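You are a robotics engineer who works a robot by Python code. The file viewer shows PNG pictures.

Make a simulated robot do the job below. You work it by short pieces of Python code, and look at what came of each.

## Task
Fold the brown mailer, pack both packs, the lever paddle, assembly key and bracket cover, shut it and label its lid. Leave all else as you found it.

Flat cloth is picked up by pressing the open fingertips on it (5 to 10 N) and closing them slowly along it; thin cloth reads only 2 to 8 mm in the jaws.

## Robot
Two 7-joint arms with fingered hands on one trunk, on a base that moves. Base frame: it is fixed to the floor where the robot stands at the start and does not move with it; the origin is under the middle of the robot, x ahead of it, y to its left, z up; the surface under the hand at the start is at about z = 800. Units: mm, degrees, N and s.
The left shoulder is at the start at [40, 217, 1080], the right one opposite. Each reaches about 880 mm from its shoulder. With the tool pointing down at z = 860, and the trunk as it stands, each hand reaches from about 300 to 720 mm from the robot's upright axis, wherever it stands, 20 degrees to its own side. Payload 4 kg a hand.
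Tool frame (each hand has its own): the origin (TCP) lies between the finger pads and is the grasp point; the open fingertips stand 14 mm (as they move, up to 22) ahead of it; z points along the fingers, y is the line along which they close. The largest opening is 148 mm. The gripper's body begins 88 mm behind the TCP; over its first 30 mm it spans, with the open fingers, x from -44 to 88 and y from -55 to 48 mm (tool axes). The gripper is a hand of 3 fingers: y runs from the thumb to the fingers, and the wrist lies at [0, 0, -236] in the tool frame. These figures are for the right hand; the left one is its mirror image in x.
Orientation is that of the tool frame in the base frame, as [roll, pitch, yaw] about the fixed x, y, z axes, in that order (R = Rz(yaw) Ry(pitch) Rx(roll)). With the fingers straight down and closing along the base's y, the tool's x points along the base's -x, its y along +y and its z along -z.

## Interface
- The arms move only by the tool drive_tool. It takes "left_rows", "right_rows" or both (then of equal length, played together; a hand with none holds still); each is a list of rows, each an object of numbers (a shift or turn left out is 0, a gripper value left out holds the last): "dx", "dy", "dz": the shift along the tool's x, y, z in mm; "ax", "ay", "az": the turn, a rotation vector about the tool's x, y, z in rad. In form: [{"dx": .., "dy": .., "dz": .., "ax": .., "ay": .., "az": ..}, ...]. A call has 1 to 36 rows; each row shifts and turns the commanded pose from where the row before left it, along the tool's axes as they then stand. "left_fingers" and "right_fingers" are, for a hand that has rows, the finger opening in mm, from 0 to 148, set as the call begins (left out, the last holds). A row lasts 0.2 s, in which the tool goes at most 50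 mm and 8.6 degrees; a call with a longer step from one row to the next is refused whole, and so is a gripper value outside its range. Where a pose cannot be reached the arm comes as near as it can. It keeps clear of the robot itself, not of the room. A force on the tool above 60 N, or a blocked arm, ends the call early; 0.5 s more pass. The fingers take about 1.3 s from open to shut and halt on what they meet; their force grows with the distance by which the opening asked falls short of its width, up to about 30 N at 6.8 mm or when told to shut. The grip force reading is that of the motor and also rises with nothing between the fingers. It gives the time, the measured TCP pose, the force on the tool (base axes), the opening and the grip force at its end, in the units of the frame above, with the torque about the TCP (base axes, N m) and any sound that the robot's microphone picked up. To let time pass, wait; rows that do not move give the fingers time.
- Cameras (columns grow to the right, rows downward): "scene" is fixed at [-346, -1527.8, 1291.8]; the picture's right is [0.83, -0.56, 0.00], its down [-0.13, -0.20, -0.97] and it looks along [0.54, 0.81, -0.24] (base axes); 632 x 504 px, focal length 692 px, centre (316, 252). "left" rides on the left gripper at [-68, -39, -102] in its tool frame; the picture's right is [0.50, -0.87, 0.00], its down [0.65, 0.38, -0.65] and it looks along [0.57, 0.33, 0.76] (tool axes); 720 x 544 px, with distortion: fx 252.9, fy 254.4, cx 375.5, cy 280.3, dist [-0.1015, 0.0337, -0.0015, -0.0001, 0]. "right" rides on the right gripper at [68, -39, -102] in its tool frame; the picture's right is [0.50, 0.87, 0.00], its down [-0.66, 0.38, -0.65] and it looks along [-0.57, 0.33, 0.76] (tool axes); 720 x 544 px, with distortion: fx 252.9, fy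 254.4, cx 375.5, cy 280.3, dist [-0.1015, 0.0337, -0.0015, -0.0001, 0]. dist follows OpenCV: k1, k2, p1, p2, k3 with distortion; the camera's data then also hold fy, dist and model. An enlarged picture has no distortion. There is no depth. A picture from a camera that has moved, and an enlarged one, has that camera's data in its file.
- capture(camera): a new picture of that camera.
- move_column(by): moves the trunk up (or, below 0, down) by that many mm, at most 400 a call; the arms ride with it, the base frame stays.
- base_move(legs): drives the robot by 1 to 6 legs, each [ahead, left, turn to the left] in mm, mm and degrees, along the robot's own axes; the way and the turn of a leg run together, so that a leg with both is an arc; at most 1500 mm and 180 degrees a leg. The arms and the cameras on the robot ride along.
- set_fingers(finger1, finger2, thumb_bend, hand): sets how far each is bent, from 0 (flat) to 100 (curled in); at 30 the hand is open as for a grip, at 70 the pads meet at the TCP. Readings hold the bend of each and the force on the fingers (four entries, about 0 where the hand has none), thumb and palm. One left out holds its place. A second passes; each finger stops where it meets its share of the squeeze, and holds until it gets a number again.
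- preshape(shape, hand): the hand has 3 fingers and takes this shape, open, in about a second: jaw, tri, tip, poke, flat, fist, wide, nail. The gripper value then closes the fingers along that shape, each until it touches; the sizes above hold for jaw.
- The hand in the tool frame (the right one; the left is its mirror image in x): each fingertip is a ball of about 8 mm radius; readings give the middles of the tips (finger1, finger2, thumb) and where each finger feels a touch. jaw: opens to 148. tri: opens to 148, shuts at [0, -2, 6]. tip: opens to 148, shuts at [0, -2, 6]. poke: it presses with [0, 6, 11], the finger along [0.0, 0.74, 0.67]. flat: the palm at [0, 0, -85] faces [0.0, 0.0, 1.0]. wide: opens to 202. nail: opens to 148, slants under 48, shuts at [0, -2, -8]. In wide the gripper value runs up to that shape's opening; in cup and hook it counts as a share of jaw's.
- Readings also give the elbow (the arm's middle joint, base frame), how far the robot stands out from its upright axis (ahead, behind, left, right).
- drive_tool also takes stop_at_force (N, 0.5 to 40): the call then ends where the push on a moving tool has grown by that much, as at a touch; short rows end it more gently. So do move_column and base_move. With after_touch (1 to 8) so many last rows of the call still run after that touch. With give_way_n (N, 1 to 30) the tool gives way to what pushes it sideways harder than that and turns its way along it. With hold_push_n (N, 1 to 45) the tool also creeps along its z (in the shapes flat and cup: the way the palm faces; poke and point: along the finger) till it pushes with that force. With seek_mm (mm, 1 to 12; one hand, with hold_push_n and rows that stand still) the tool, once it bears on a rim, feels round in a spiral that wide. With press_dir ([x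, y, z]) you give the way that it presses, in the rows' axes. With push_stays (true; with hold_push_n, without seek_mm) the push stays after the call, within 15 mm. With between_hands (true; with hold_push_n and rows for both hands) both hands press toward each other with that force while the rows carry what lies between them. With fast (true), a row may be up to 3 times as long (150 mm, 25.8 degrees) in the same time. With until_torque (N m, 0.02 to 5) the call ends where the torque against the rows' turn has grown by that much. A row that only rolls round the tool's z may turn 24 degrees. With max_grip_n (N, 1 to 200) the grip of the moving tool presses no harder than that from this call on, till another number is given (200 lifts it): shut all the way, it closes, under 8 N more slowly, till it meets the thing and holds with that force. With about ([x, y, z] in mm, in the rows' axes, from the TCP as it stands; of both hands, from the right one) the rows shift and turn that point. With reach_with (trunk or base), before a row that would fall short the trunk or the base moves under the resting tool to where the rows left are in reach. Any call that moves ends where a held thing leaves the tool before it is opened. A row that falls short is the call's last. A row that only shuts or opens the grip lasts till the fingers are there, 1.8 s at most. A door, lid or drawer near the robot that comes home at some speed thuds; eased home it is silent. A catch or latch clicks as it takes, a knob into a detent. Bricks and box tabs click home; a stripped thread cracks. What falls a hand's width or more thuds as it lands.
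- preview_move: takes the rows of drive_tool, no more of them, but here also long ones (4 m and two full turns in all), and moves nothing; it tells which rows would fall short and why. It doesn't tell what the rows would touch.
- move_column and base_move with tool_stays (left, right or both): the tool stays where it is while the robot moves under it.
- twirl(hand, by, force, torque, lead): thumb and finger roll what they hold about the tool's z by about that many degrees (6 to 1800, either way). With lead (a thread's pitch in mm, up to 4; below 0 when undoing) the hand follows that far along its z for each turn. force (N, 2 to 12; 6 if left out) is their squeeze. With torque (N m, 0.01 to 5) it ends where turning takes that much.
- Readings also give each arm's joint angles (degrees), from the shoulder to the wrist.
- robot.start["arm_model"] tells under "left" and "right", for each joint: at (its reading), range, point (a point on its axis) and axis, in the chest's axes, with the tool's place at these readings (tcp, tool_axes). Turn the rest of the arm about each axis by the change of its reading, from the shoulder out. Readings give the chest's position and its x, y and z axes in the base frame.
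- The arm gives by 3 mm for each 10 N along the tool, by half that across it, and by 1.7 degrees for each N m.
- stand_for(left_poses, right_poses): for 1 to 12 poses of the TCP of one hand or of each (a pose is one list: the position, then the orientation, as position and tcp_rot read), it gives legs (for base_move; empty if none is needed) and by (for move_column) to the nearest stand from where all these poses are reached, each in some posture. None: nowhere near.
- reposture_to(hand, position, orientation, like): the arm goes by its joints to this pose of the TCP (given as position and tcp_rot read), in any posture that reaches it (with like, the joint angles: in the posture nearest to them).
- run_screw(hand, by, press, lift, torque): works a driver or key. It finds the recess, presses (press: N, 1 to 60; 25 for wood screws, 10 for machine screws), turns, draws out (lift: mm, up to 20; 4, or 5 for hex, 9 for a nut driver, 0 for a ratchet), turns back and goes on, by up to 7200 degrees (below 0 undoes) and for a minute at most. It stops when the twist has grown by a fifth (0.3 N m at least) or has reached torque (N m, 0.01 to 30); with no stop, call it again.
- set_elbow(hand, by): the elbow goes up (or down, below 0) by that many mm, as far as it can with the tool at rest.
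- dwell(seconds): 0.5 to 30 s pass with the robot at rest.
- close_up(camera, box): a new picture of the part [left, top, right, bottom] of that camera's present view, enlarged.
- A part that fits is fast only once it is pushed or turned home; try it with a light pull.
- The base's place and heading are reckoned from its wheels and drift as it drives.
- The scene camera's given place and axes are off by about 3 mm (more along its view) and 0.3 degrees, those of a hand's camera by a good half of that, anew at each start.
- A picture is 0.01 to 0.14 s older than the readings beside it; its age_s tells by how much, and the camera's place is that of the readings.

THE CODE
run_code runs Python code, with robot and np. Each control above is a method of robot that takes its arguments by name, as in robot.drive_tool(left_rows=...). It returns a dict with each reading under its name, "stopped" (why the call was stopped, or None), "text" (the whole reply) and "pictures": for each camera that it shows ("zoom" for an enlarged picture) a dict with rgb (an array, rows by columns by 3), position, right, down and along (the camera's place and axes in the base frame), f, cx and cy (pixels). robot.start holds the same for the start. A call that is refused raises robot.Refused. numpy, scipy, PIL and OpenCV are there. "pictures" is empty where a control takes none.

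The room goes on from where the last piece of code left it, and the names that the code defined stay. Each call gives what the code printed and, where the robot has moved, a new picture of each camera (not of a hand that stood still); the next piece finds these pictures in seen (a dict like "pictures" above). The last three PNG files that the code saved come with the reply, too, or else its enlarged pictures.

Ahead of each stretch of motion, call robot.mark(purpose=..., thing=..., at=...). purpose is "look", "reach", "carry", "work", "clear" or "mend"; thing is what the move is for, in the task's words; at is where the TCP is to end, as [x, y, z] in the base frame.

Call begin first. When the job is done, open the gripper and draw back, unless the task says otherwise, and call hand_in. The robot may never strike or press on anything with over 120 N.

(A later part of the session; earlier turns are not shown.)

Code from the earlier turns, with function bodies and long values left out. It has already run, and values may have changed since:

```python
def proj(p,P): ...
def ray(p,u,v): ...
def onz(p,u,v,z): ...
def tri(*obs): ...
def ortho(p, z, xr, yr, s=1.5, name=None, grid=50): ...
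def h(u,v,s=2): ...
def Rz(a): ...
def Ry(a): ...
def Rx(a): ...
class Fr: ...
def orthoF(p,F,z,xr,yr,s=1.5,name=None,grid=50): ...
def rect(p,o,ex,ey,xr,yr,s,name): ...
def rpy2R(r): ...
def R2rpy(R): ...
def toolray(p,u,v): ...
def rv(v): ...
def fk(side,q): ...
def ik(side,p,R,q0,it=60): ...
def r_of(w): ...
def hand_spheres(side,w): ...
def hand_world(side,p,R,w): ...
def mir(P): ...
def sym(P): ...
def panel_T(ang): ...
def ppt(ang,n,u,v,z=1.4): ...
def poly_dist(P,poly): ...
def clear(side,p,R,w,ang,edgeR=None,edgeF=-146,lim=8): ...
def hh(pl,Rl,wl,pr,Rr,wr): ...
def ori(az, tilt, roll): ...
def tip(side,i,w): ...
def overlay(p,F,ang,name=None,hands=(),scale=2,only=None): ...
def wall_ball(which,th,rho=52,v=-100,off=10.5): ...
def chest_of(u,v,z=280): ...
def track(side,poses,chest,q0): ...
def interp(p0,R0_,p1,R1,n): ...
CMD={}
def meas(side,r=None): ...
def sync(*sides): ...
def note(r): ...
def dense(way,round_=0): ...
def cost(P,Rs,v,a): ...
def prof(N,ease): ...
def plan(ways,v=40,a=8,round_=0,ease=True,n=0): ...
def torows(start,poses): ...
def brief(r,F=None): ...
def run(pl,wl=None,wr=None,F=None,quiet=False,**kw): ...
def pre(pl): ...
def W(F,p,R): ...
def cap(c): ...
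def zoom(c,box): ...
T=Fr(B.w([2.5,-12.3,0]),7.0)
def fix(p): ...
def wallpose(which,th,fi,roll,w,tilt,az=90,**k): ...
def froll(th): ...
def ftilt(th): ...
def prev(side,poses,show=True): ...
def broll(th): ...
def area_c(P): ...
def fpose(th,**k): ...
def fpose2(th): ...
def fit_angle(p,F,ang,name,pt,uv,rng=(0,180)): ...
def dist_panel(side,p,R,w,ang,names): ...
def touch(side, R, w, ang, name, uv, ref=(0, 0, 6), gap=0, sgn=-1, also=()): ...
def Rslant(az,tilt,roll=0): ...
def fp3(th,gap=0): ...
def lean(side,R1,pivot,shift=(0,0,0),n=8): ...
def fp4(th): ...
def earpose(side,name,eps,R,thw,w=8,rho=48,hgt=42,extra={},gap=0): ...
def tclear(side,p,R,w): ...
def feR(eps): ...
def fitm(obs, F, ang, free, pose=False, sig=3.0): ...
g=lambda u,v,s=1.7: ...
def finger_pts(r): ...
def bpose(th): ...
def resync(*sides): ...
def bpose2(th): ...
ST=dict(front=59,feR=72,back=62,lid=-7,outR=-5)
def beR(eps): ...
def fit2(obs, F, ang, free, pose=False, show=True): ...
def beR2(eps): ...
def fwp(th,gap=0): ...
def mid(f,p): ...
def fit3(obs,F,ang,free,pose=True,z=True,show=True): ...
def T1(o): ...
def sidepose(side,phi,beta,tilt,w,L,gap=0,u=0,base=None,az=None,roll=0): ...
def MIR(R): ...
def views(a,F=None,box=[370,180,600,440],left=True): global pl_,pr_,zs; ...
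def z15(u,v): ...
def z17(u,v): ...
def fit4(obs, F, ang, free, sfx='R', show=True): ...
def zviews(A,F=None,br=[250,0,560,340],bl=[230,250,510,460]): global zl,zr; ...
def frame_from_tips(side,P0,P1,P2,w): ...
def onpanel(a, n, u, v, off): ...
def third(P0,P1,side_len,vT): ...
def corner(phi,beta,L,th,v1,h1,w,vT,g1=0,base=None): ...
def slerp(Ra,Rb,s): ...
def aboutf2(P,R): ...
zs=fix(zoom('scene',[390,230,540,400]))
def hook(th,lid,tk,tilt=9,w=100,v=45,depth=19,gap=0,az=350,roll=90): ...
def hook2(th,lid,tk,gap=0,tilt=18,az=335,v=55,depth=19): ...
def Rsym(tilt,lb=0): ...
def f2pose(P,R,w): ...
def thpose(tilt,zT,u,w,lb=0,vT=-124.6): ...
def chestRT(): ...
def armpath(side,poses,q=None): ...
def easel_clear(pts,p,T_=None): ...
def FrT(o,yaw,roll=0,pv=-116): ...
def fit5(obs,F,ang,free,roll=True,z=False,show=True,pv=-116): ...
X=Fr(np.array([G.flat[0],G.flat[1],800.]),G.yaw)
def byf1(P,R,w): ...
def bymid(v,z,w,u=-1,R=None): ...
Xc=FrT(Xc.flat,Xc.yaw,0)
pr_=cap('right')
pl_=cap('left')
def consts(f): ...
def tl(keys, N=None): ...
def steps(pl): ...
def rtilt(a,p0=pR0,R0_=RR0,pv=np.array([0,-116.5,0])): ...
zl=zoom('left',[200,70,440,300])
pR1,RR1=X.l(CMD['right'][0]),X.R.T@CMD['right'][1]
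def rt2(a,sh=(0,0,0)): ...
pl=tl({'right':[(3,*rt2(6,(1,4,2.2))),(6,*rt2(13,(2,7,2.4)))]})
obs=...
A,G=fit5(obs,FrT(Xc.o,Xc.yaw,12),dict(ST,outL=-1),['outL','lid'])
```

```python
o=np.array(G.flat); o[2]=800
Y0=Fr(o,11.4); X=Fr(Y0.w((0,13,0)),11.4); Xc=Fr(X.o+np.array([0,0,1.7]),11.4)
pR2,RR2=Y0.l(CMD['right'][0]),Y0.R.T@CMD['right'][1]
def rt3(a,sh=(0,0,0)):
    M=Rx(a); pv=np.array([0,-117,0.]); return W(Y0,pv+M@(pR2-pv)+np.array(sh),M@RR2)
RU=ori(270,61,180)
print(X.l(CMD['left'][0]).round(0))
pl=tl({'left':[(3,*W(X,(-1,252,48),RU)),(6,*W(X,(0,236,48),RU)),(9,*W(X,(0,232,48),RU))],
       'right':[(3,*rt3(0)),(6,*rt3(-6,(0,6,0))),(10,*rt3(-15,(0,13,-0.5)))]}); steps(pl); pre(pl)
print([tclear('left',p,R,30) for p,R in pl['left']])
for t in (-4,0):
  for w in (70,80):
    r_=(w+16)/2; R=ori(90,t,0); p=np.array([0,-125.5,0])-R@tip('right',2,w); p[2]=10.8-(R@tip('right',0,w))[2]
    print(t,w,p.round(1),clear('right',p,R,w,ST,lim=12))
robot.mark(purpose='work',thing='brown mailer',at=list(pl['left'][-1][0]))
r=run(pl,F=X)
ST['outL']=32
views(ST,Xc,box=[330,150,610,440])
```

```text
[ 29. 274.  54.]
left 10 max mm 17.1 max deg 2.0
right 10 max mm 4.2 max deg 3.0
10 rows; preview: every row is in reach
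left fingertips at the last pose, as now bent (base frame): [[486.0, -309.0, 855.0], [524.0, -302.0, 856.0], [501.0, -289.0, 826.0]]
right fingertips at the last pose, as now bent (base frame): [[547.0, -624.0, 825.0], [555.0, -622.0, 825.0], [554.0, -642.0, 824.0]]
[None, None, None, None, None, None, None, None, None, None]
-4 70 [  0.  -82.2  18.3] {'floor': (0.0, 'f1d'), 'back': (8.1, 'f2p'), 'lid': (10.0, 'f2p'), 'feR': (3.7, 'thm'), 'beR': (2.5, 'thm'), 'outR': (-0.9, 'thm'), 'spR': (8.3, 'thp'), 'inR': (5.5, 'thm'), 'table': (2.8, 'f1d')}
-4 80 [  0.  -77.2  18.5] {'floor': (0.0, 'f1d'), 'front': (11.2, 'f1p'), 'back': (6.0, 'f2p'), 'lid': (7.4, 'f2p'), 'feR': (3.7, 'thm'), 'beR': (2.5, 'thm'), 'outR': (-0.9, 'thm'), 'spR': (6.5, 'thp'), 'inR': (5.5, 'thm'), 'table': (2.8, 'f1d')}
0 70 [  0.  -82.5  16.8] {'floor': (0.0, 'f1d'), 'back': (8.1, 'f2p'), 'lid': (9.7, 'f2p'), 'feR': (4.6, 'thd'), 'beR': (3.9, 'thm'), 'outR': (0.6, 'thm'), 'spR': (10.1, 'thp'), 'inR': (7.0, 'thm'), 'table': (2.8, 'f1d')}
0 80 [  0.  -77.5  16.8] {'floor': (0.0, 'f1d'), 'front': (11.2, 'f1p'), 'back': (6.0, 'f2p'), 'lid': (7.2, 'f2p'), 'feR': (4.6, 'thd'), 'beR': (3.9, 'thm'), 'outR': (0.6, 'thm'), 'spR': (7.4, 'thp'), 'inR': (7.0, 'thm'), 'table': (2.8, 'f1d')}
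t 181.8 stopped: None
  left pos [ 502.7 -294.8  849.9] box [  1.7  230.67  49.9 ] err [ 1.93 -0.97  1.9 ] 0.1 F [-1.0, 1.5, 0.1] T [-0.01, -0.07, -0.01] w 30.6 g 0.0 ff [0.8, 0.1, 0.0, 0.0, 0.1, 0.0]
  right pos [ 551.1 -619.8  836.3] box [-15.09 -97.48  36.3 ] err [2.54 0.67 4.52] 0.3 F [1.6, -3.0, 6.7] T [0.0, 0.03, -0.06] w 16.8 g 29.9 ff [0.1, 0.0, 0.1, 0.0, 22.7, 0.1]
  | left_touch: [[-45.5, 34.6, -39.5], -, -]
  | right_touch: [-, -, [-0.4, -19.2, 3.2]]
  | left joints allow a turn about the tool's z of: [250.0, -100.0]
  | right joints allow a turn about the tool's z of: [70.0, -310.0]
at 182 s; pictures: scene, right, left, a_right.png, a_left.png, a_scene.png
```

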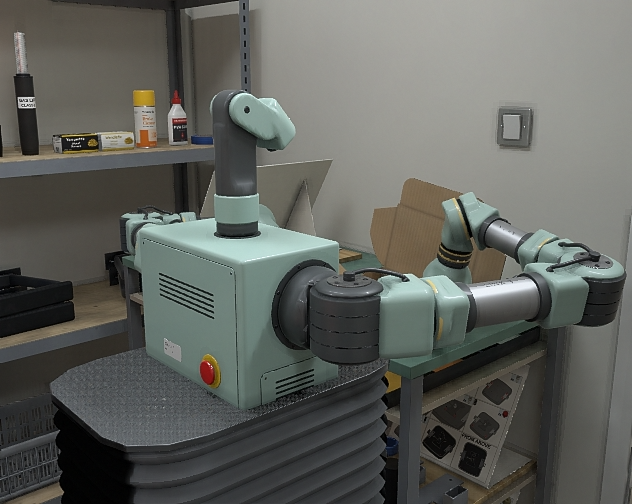

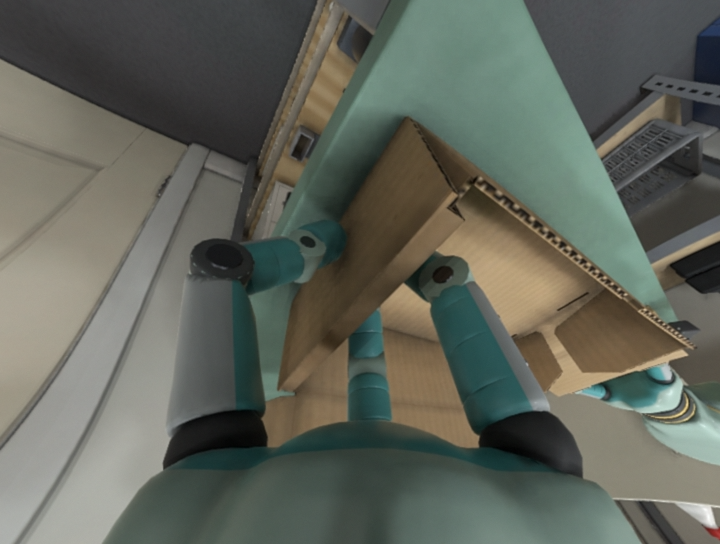

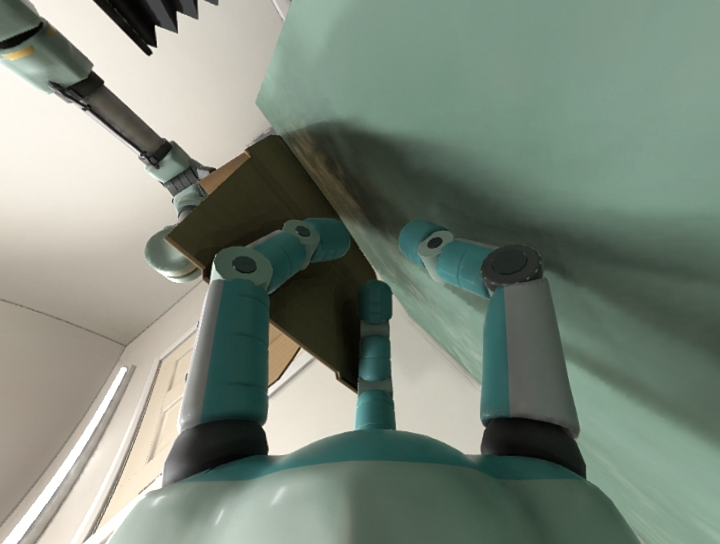

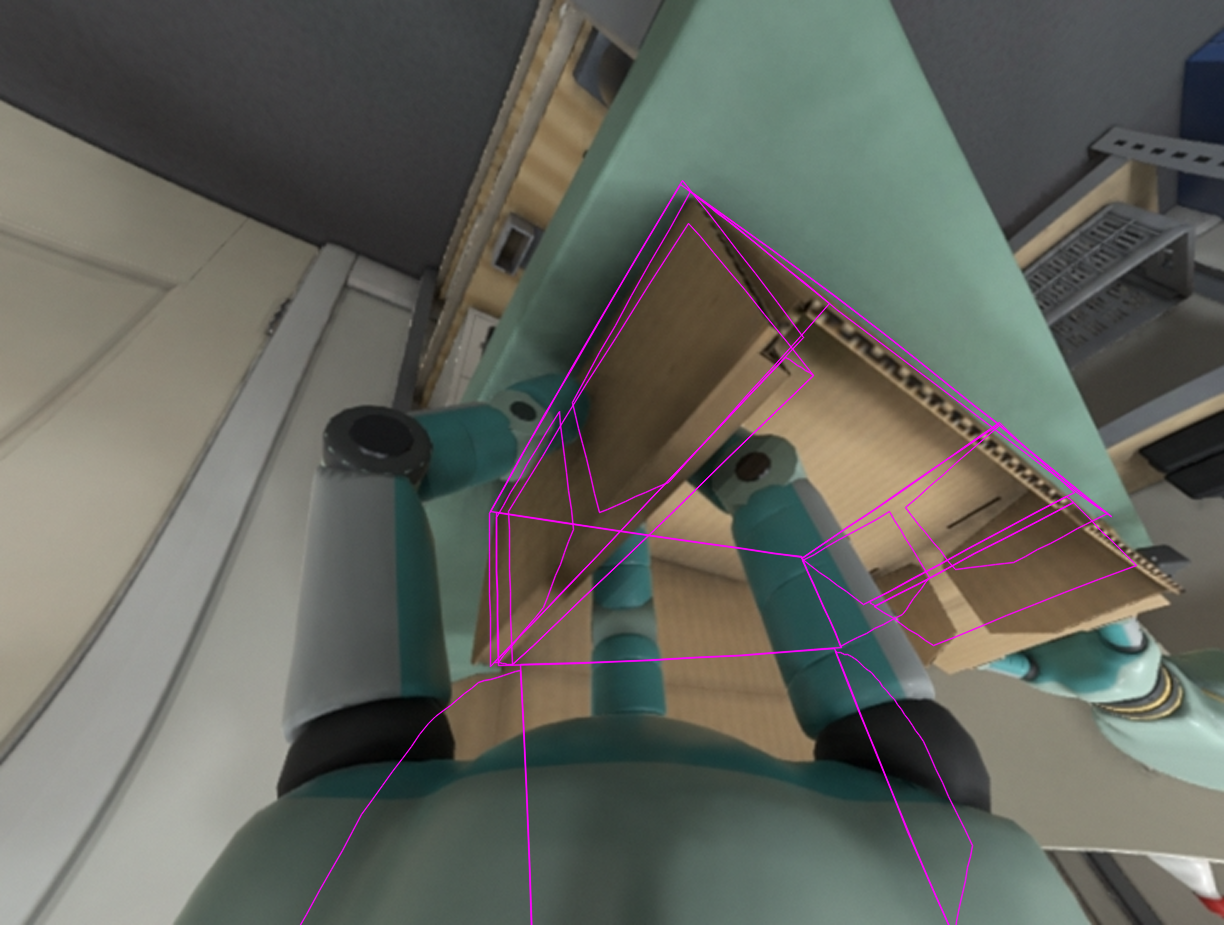

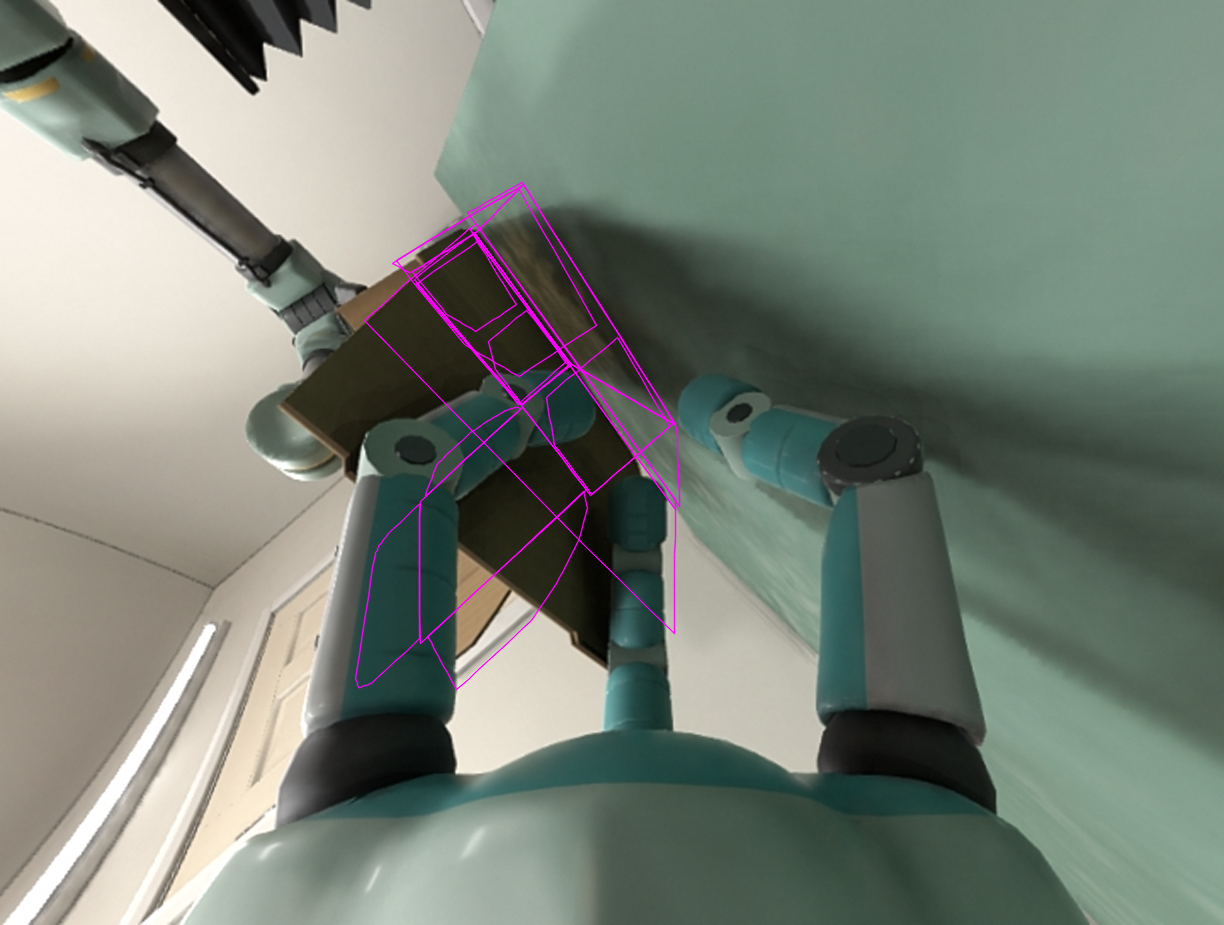

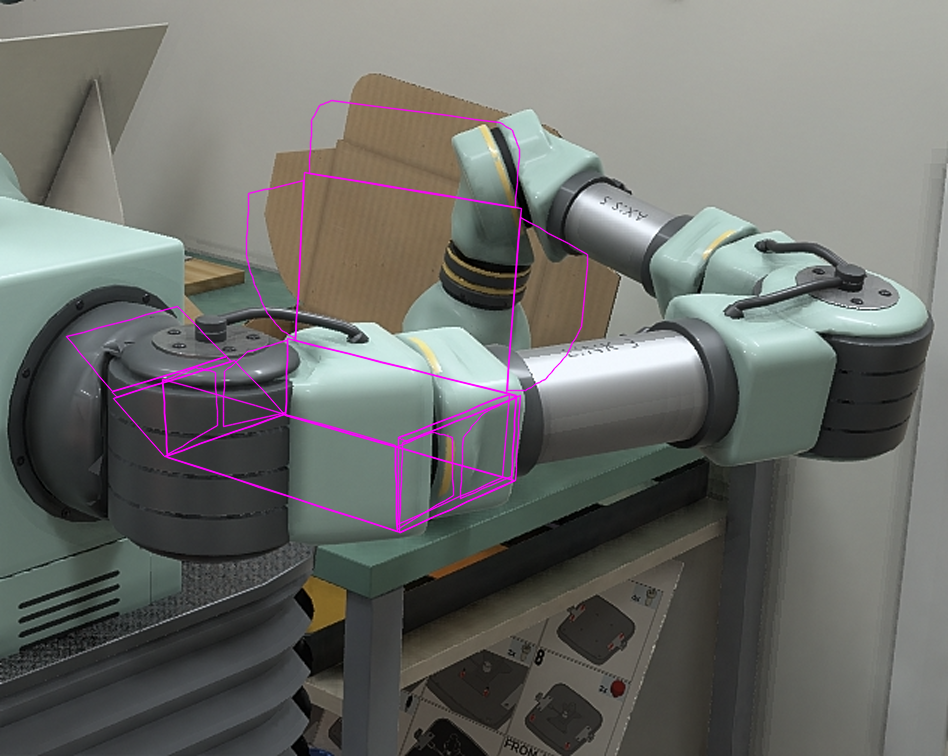

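```python
obs=[(pl_,'inL',(-68,256,0),g(284,403)),(pl_,'outL',(-75,183,0),g(418,256)),(pr_,'outR',(-75,-115,0),g(697,199)),(pr_,'front',(-141,112.5,1.4),g(1182,590)),(pr_,'outR',(-75,-183,0),g(765,328)),(pr_,'outR',(76,-183,0),g(473,660)),
     (zs,'lid',(286,104,2.8),z15(338,140)),(pr_,'floor',(-54,109.5,2.8),g(1000,498)),(pr_,'floor',(-24,109.5,2.8),g(948,527))]
A,G=fit5(obs,FrT(Xc.o,Xc.yaw,8),dict(ST,outL=10),['outL','betaL','lid','front'])
overlay(pl_,G,A,'a_left.png',scale=1.7);overlay(pr_,G,A,'a_right.png',scale=1.7)
for uv in [(-68,256),(0,256),(68,256)]: print(X.l(G.w(ppt(A,'inL',*uv,0))).round(0))
for uv in [(-75,-117),(75,-117)]: print('T',T.l(G.w(np.array([*uv,0.]))).round(0))
```

```text
{'outL': 11.3, 'betaL': 9.9, 'lid': -4.7, 'front': 84.6} [ 2.   6.3 -0.   8.8] T [ -17.6 -136.6    1.7] 11.4 res [-0.1 -0.1  0.5  0.6 -3.2 -1.  -0.1 -0.2  1.1  0.5  0.   3.2 -0.1 -1.4  0.5 -0.1  0.8  0.6]
[-66. 246.  97.]
[  2. 246.  97.]
[ 70. 246.  97.]
T [ -83. -259.    2.]
T [  66. -248.    2.]
at 182 s; pictures: a_left.png, a_right.png
```

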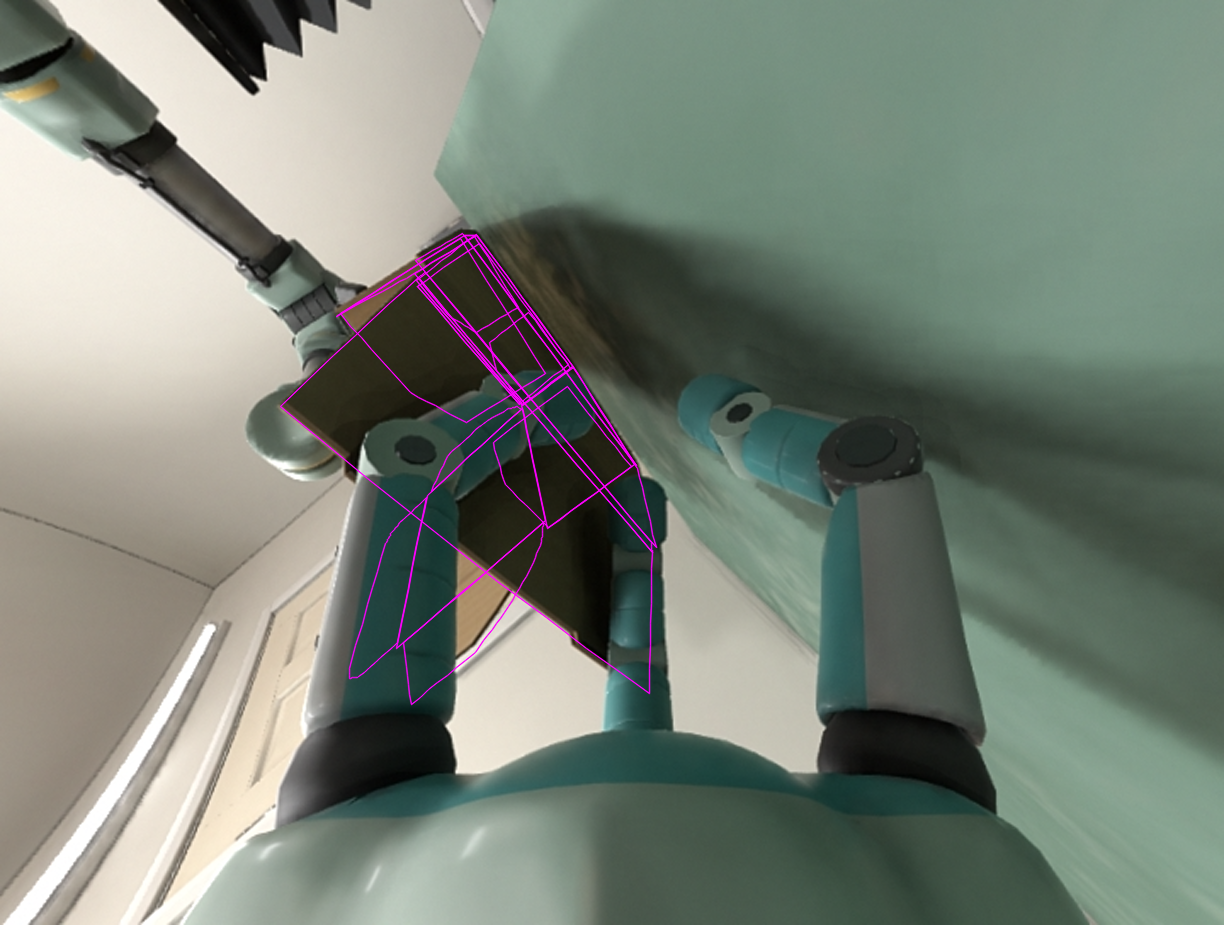

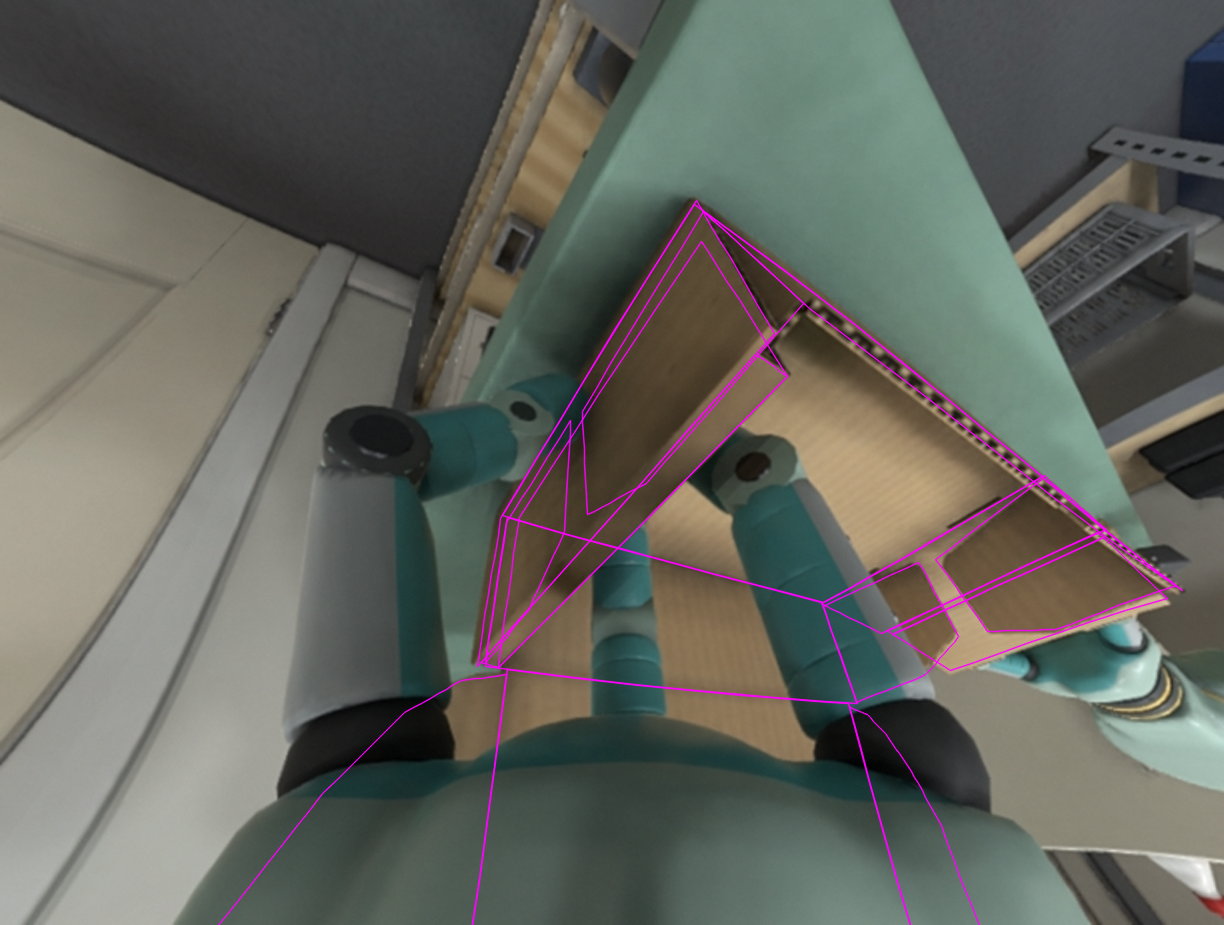

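```python
o=np.array(G.flat); o[2]=800
X=Fr(o,G.yaw); Xc=Fr(X.o+np.array([0,0,1.7]),G.yaw)
resync('right'); print(X.l(CMD['right'][0]).round(1))
p0,R0r=meas('right'); 
pl=tl({'right':[(2,*W(X,(-6,-90,33),ori(90,8,0))),(5,*W(X,(-3,-82.5,17.5),ori(90,-1,0))),(7,*W(X,(-3,-82.5,11.5),ori(90,-1,0)))]}); steps(pl); pre(pl)
robot.mark(purpose='work',thing='brown mailer',at=list(pl['right'][-1][0]))
r=run(pl,wr=70,F=X)
ST.update(outL=24,spL=8,inL=8,lid=-4)
views(ST,Xc,box=[330,150,610,440])
```

```text
[ -17.2 -102.9   34. ]
right 7 max mm 9.5 max deg 5.5
7 rows; preview: every row is in reach
right fingertips at the last pose, as now bent (base frame): [[556.0, -604.0, 804.0], [565.0, -602.0, 804.0], [564.0, -621.0, 808.0]]
t 183.7 stopped: None
  left pos [ 502.5 -294.6  849.9] box [ -0.58 224.65  49.9 ] err [ 1.73 -0.77  1.9 ] 0.1 F [-0.5, 0.2, -1.1] T [-0.02, 0.06, 0.02] w 29.1 g 0.0 ff [0.1, 1.2, 0.0, 0.0, 0.1, 0.0]
  right pos [ 560.6 -596.4  816.9] box [ -3.15 -82.69  16.9 ] err [-0.11 -0.21  5.4 ] 0.4 F [0.7, -4.0, 15.8] T [0.28, 0.08, 0.01] w 74.0 g 0.0 ff [8.4, 6.9, 0.1, 0.0, 0.0, 0.1]
  | left_touch: [-, [34.2, 26.6, -6.0], -]
  | right_touch: [[39.3, 25.1, 13.7], [-39.6, 23.6, 14.5], -]
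  | right joints allow a turn about the tool's z of: [60.0, -310.0]
at 184 s; pictures: scene, right, a_right.png, a_left.png, a_scene.png
```

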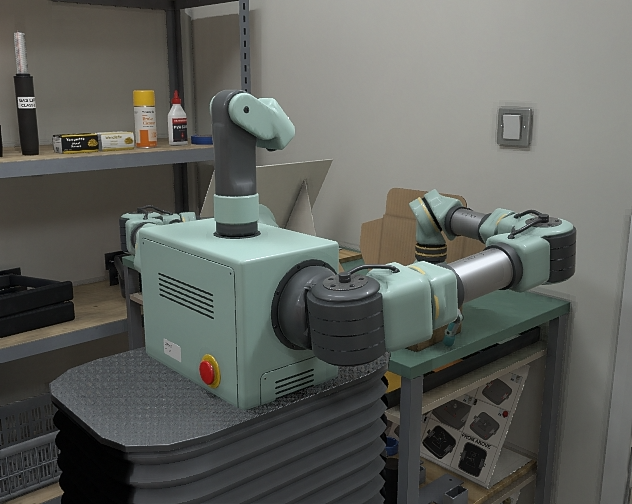

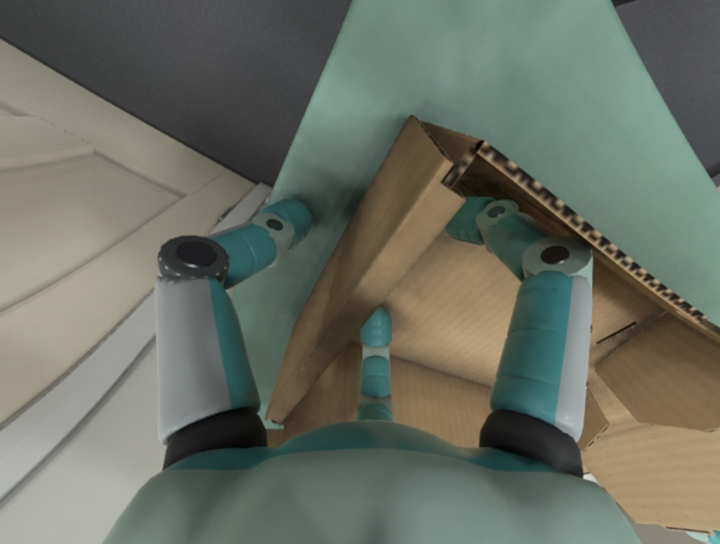

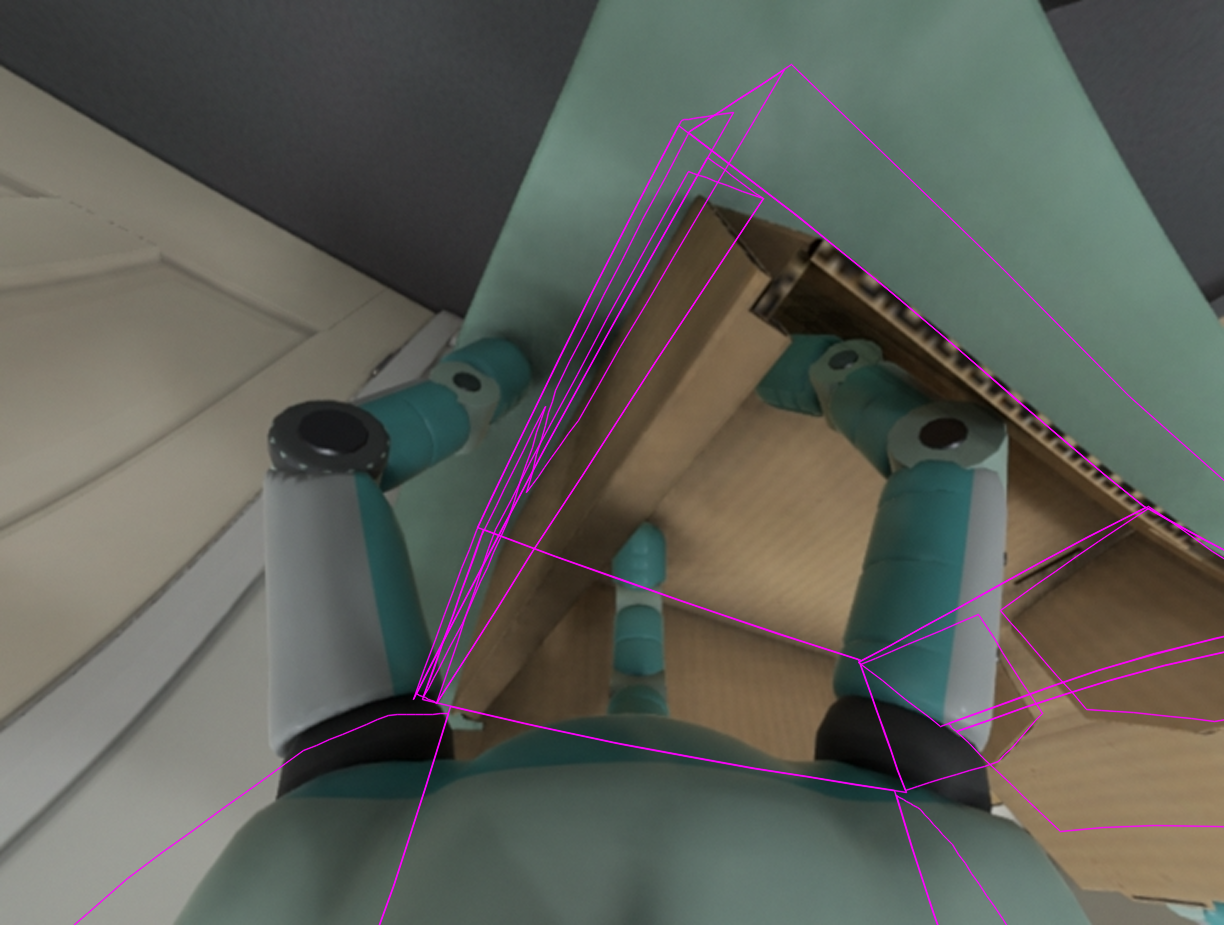

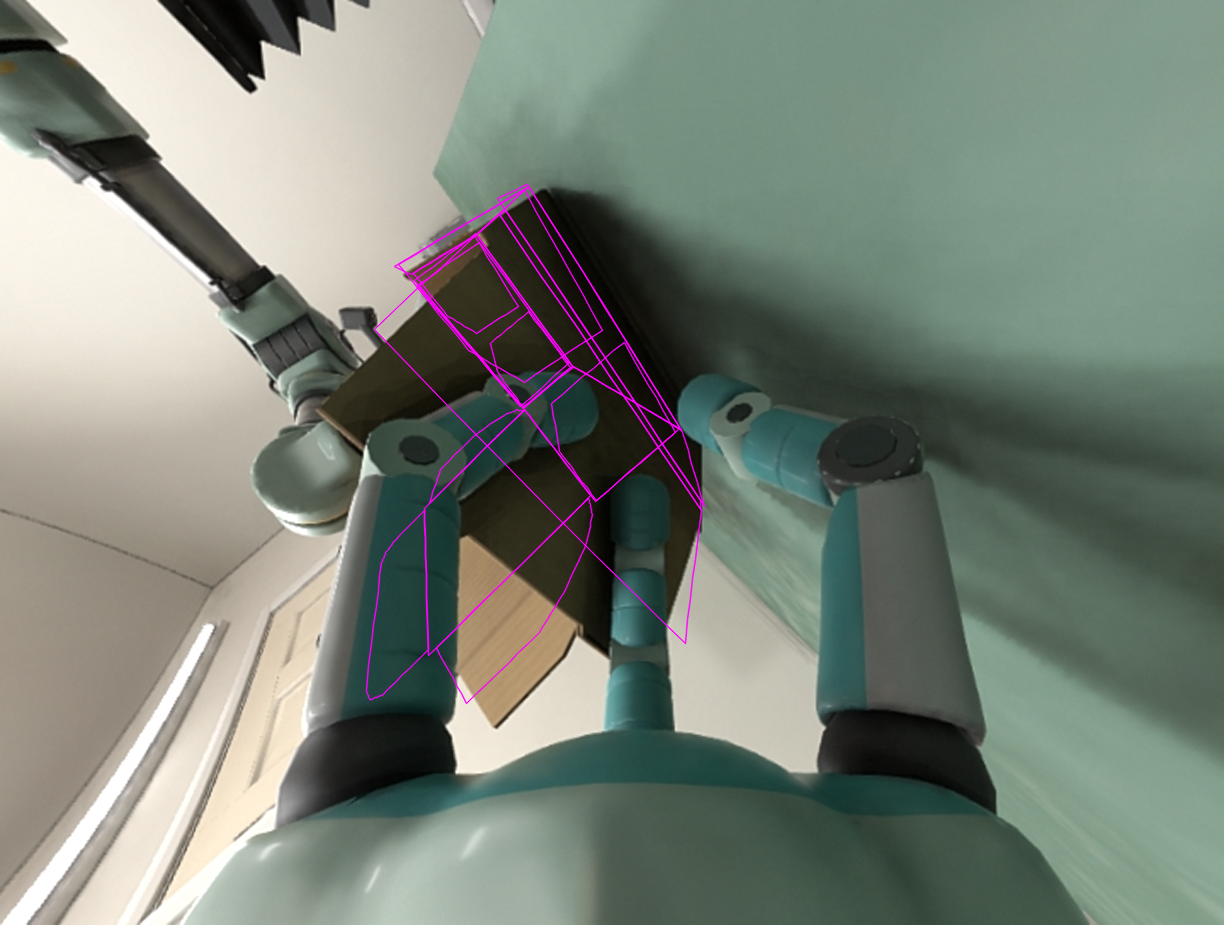

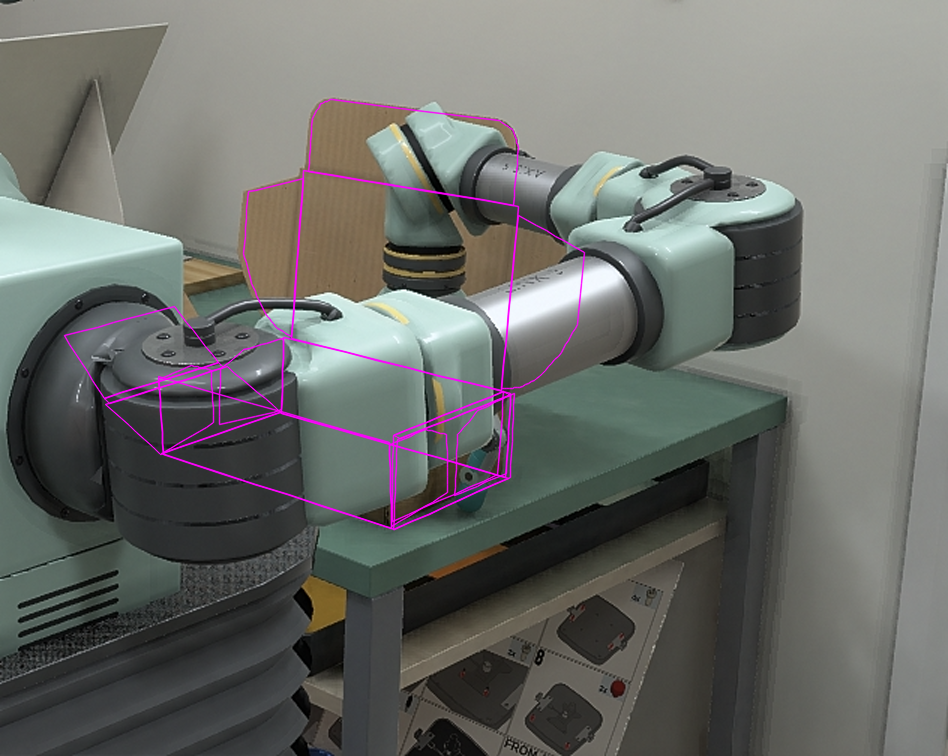

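```python
obs=[(pl_,'inL',(-68,256,0),g(322,411)),(pl_,'outL',(-75,183,0),g(543,189)),(pr_,'outR',(-75,-115,0),g(699,196)),(pr_,'front',(-141,-112.5,1.4),g(820,246)),(pr_,'outR',(76,-183,0),g(457,705)),
     (zs,'lid',(286,104,2.8),z15(299,170)),(pr_,'floor',(-54,109.5,2.8),g(1079,549)),(pr_,'floor',(-24,109.5,2.8),g(1015,582)),(pl_,'dustL',(275,163,2.8),g(497,726))]
A,G=fit5(obs[:-1],Xc,dict(ST),['outL','betaL','lid','front'],roll=False)
overlay(pl_,G,A,'a_left.png',scale=1.7);overlay(pr_,G,A,'a_right.png',scale=1.7)
for uv in [(-68,256),(0,256),(68,256)]: print(X.l(G.w(ppt(A,'inL',*uv,0))).round(0))
```

```text
{'outL': 21.8, 'betaL': 54.5, 'lid': -7.9, 'front': 84.2} [ 7.9 14.4  1. ] T [ -10.8 -121.7    1.7] 12.4 res [  4.8 -11.9 -10.4   5.2  -0.2  -0.2   0.5   0.3  -2.5   8.7   0.   -2.5   4.1   1.3   3.1   2.4]
[-64. 213.  98.]
[  4. 214.  98.]
[ 72. 215.  98.]
at 184 s; pictures: a_left.png, a_right.png
```

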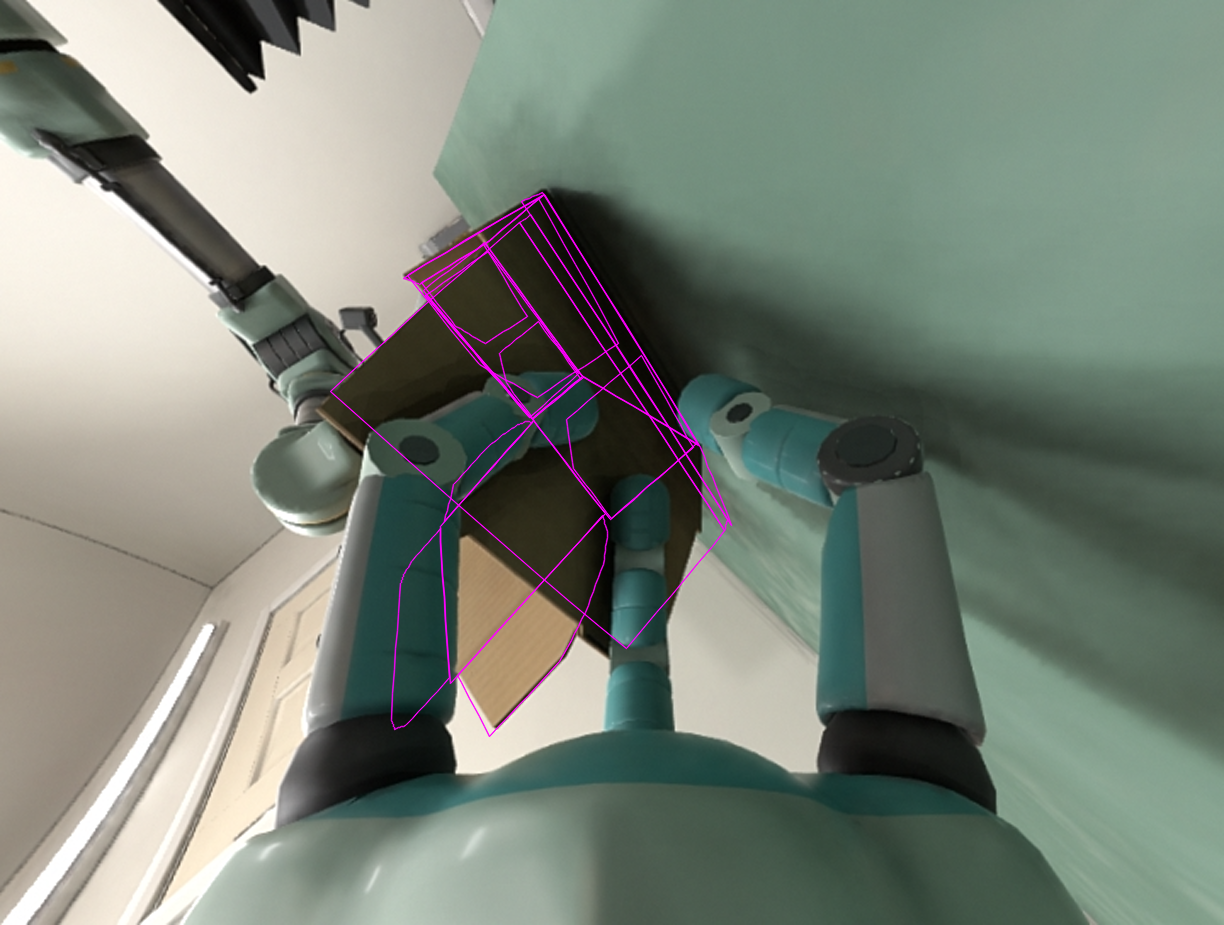

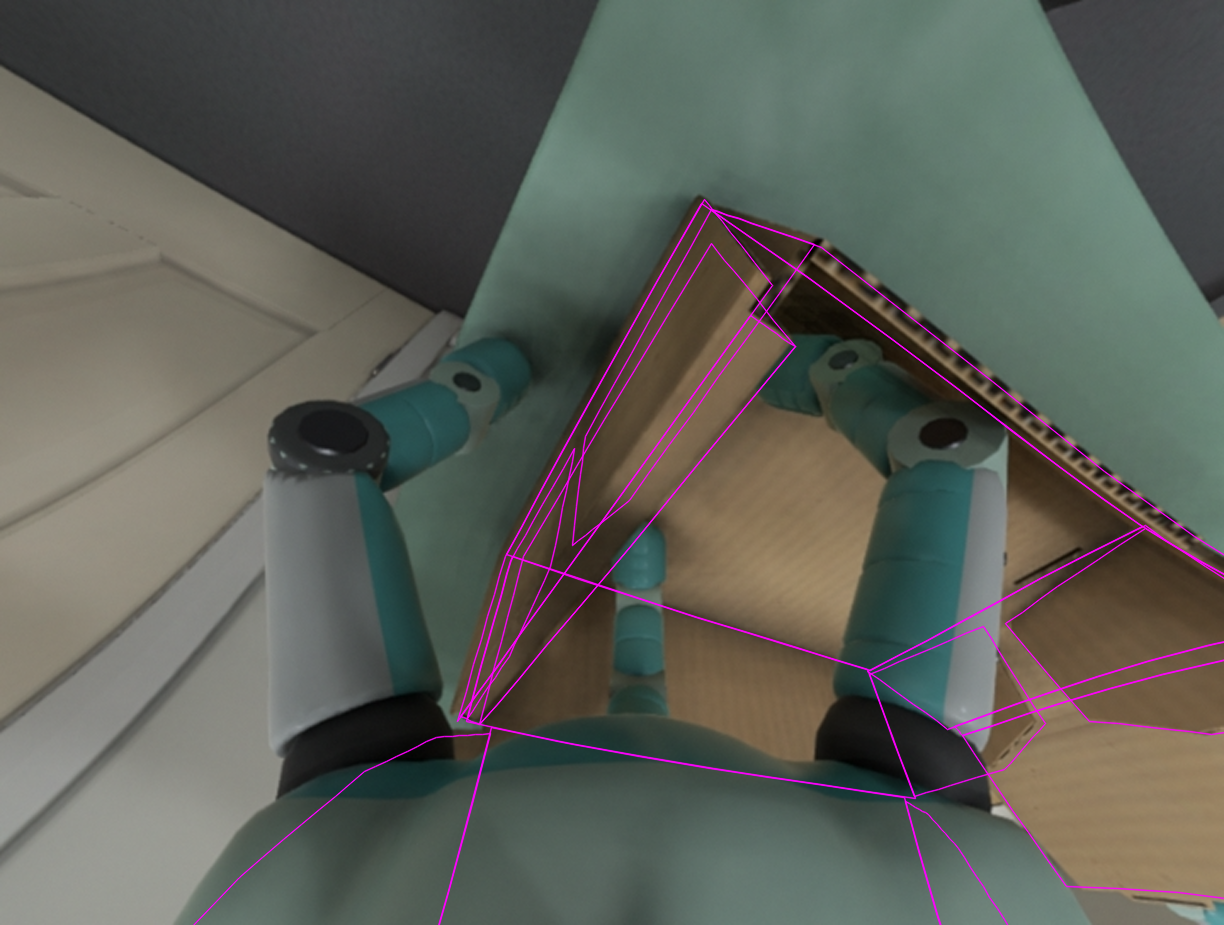

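```python
obs=[(pl_,'inL',(-68,256,0),g(322,411)),(pl_,'outL',(-75,183,0),g(543,189)),(pl_,'outL',(76,183,0),g(701,530)),(pl_,'front',(-141,112.5,0),g(405,276)),(pl_,'inL',(24,256,0),g(578,624)),
     (pr_,'outR',(-75,-115,0),g(699,196)),(pr_,'front',(-141,-112.5,1.4),g(820,246)),(pr_,'outR',(76,-183,0),g(452,712)),
     (zs,'lid',(286,104,2.8),z15(299,170)),(pr_,'floor',(-54,109.5,2.8),g(1079,549)),(pr_,'floor',(-24,109.5,2.8),g(1015,582))]
A,G=fit5(obs,Fr(Xc.w((7,12,0)),12),dict(ST,outL=20,spL=15,inL=15),['outL','betaL','lid','front'],roll=False,z=True)
overlay(pl_,G,A,'a_left.png',scale=1.7);overlay(pr_,G,A,'a_right.png',scale=1.7)
for uv in [(-68,256),(0,256),(68,256)]: print(X.l(G.w(ppt(A,'inL',*uv,0))).round(0))
print(X.l(G.flat))
```

```text
{'outL': 30.1, 'betaL': 30.5, 'lid': -7.2, 'front': 84.3} [ 1.4  2.5  0.1 -1.9] T [ -10.3 -121.4   -0.2] 12.1 res [  2.4  -1.3 -20.9  17.8  10.4   0.7   1.   -1.   -0.7  -2.2   0.8  -0.4  -0.3  -0.1   1.1   0.8  -0.   -1.1   0.7   0.4   0.5   1.3]
[-62. 226.  97.]
[  6. 227.  97.]
[ 74. 228.  97.]
[ 8.4  14.55 -0.23]
at 184 s; pictures: a_left.png, a_right.png
```

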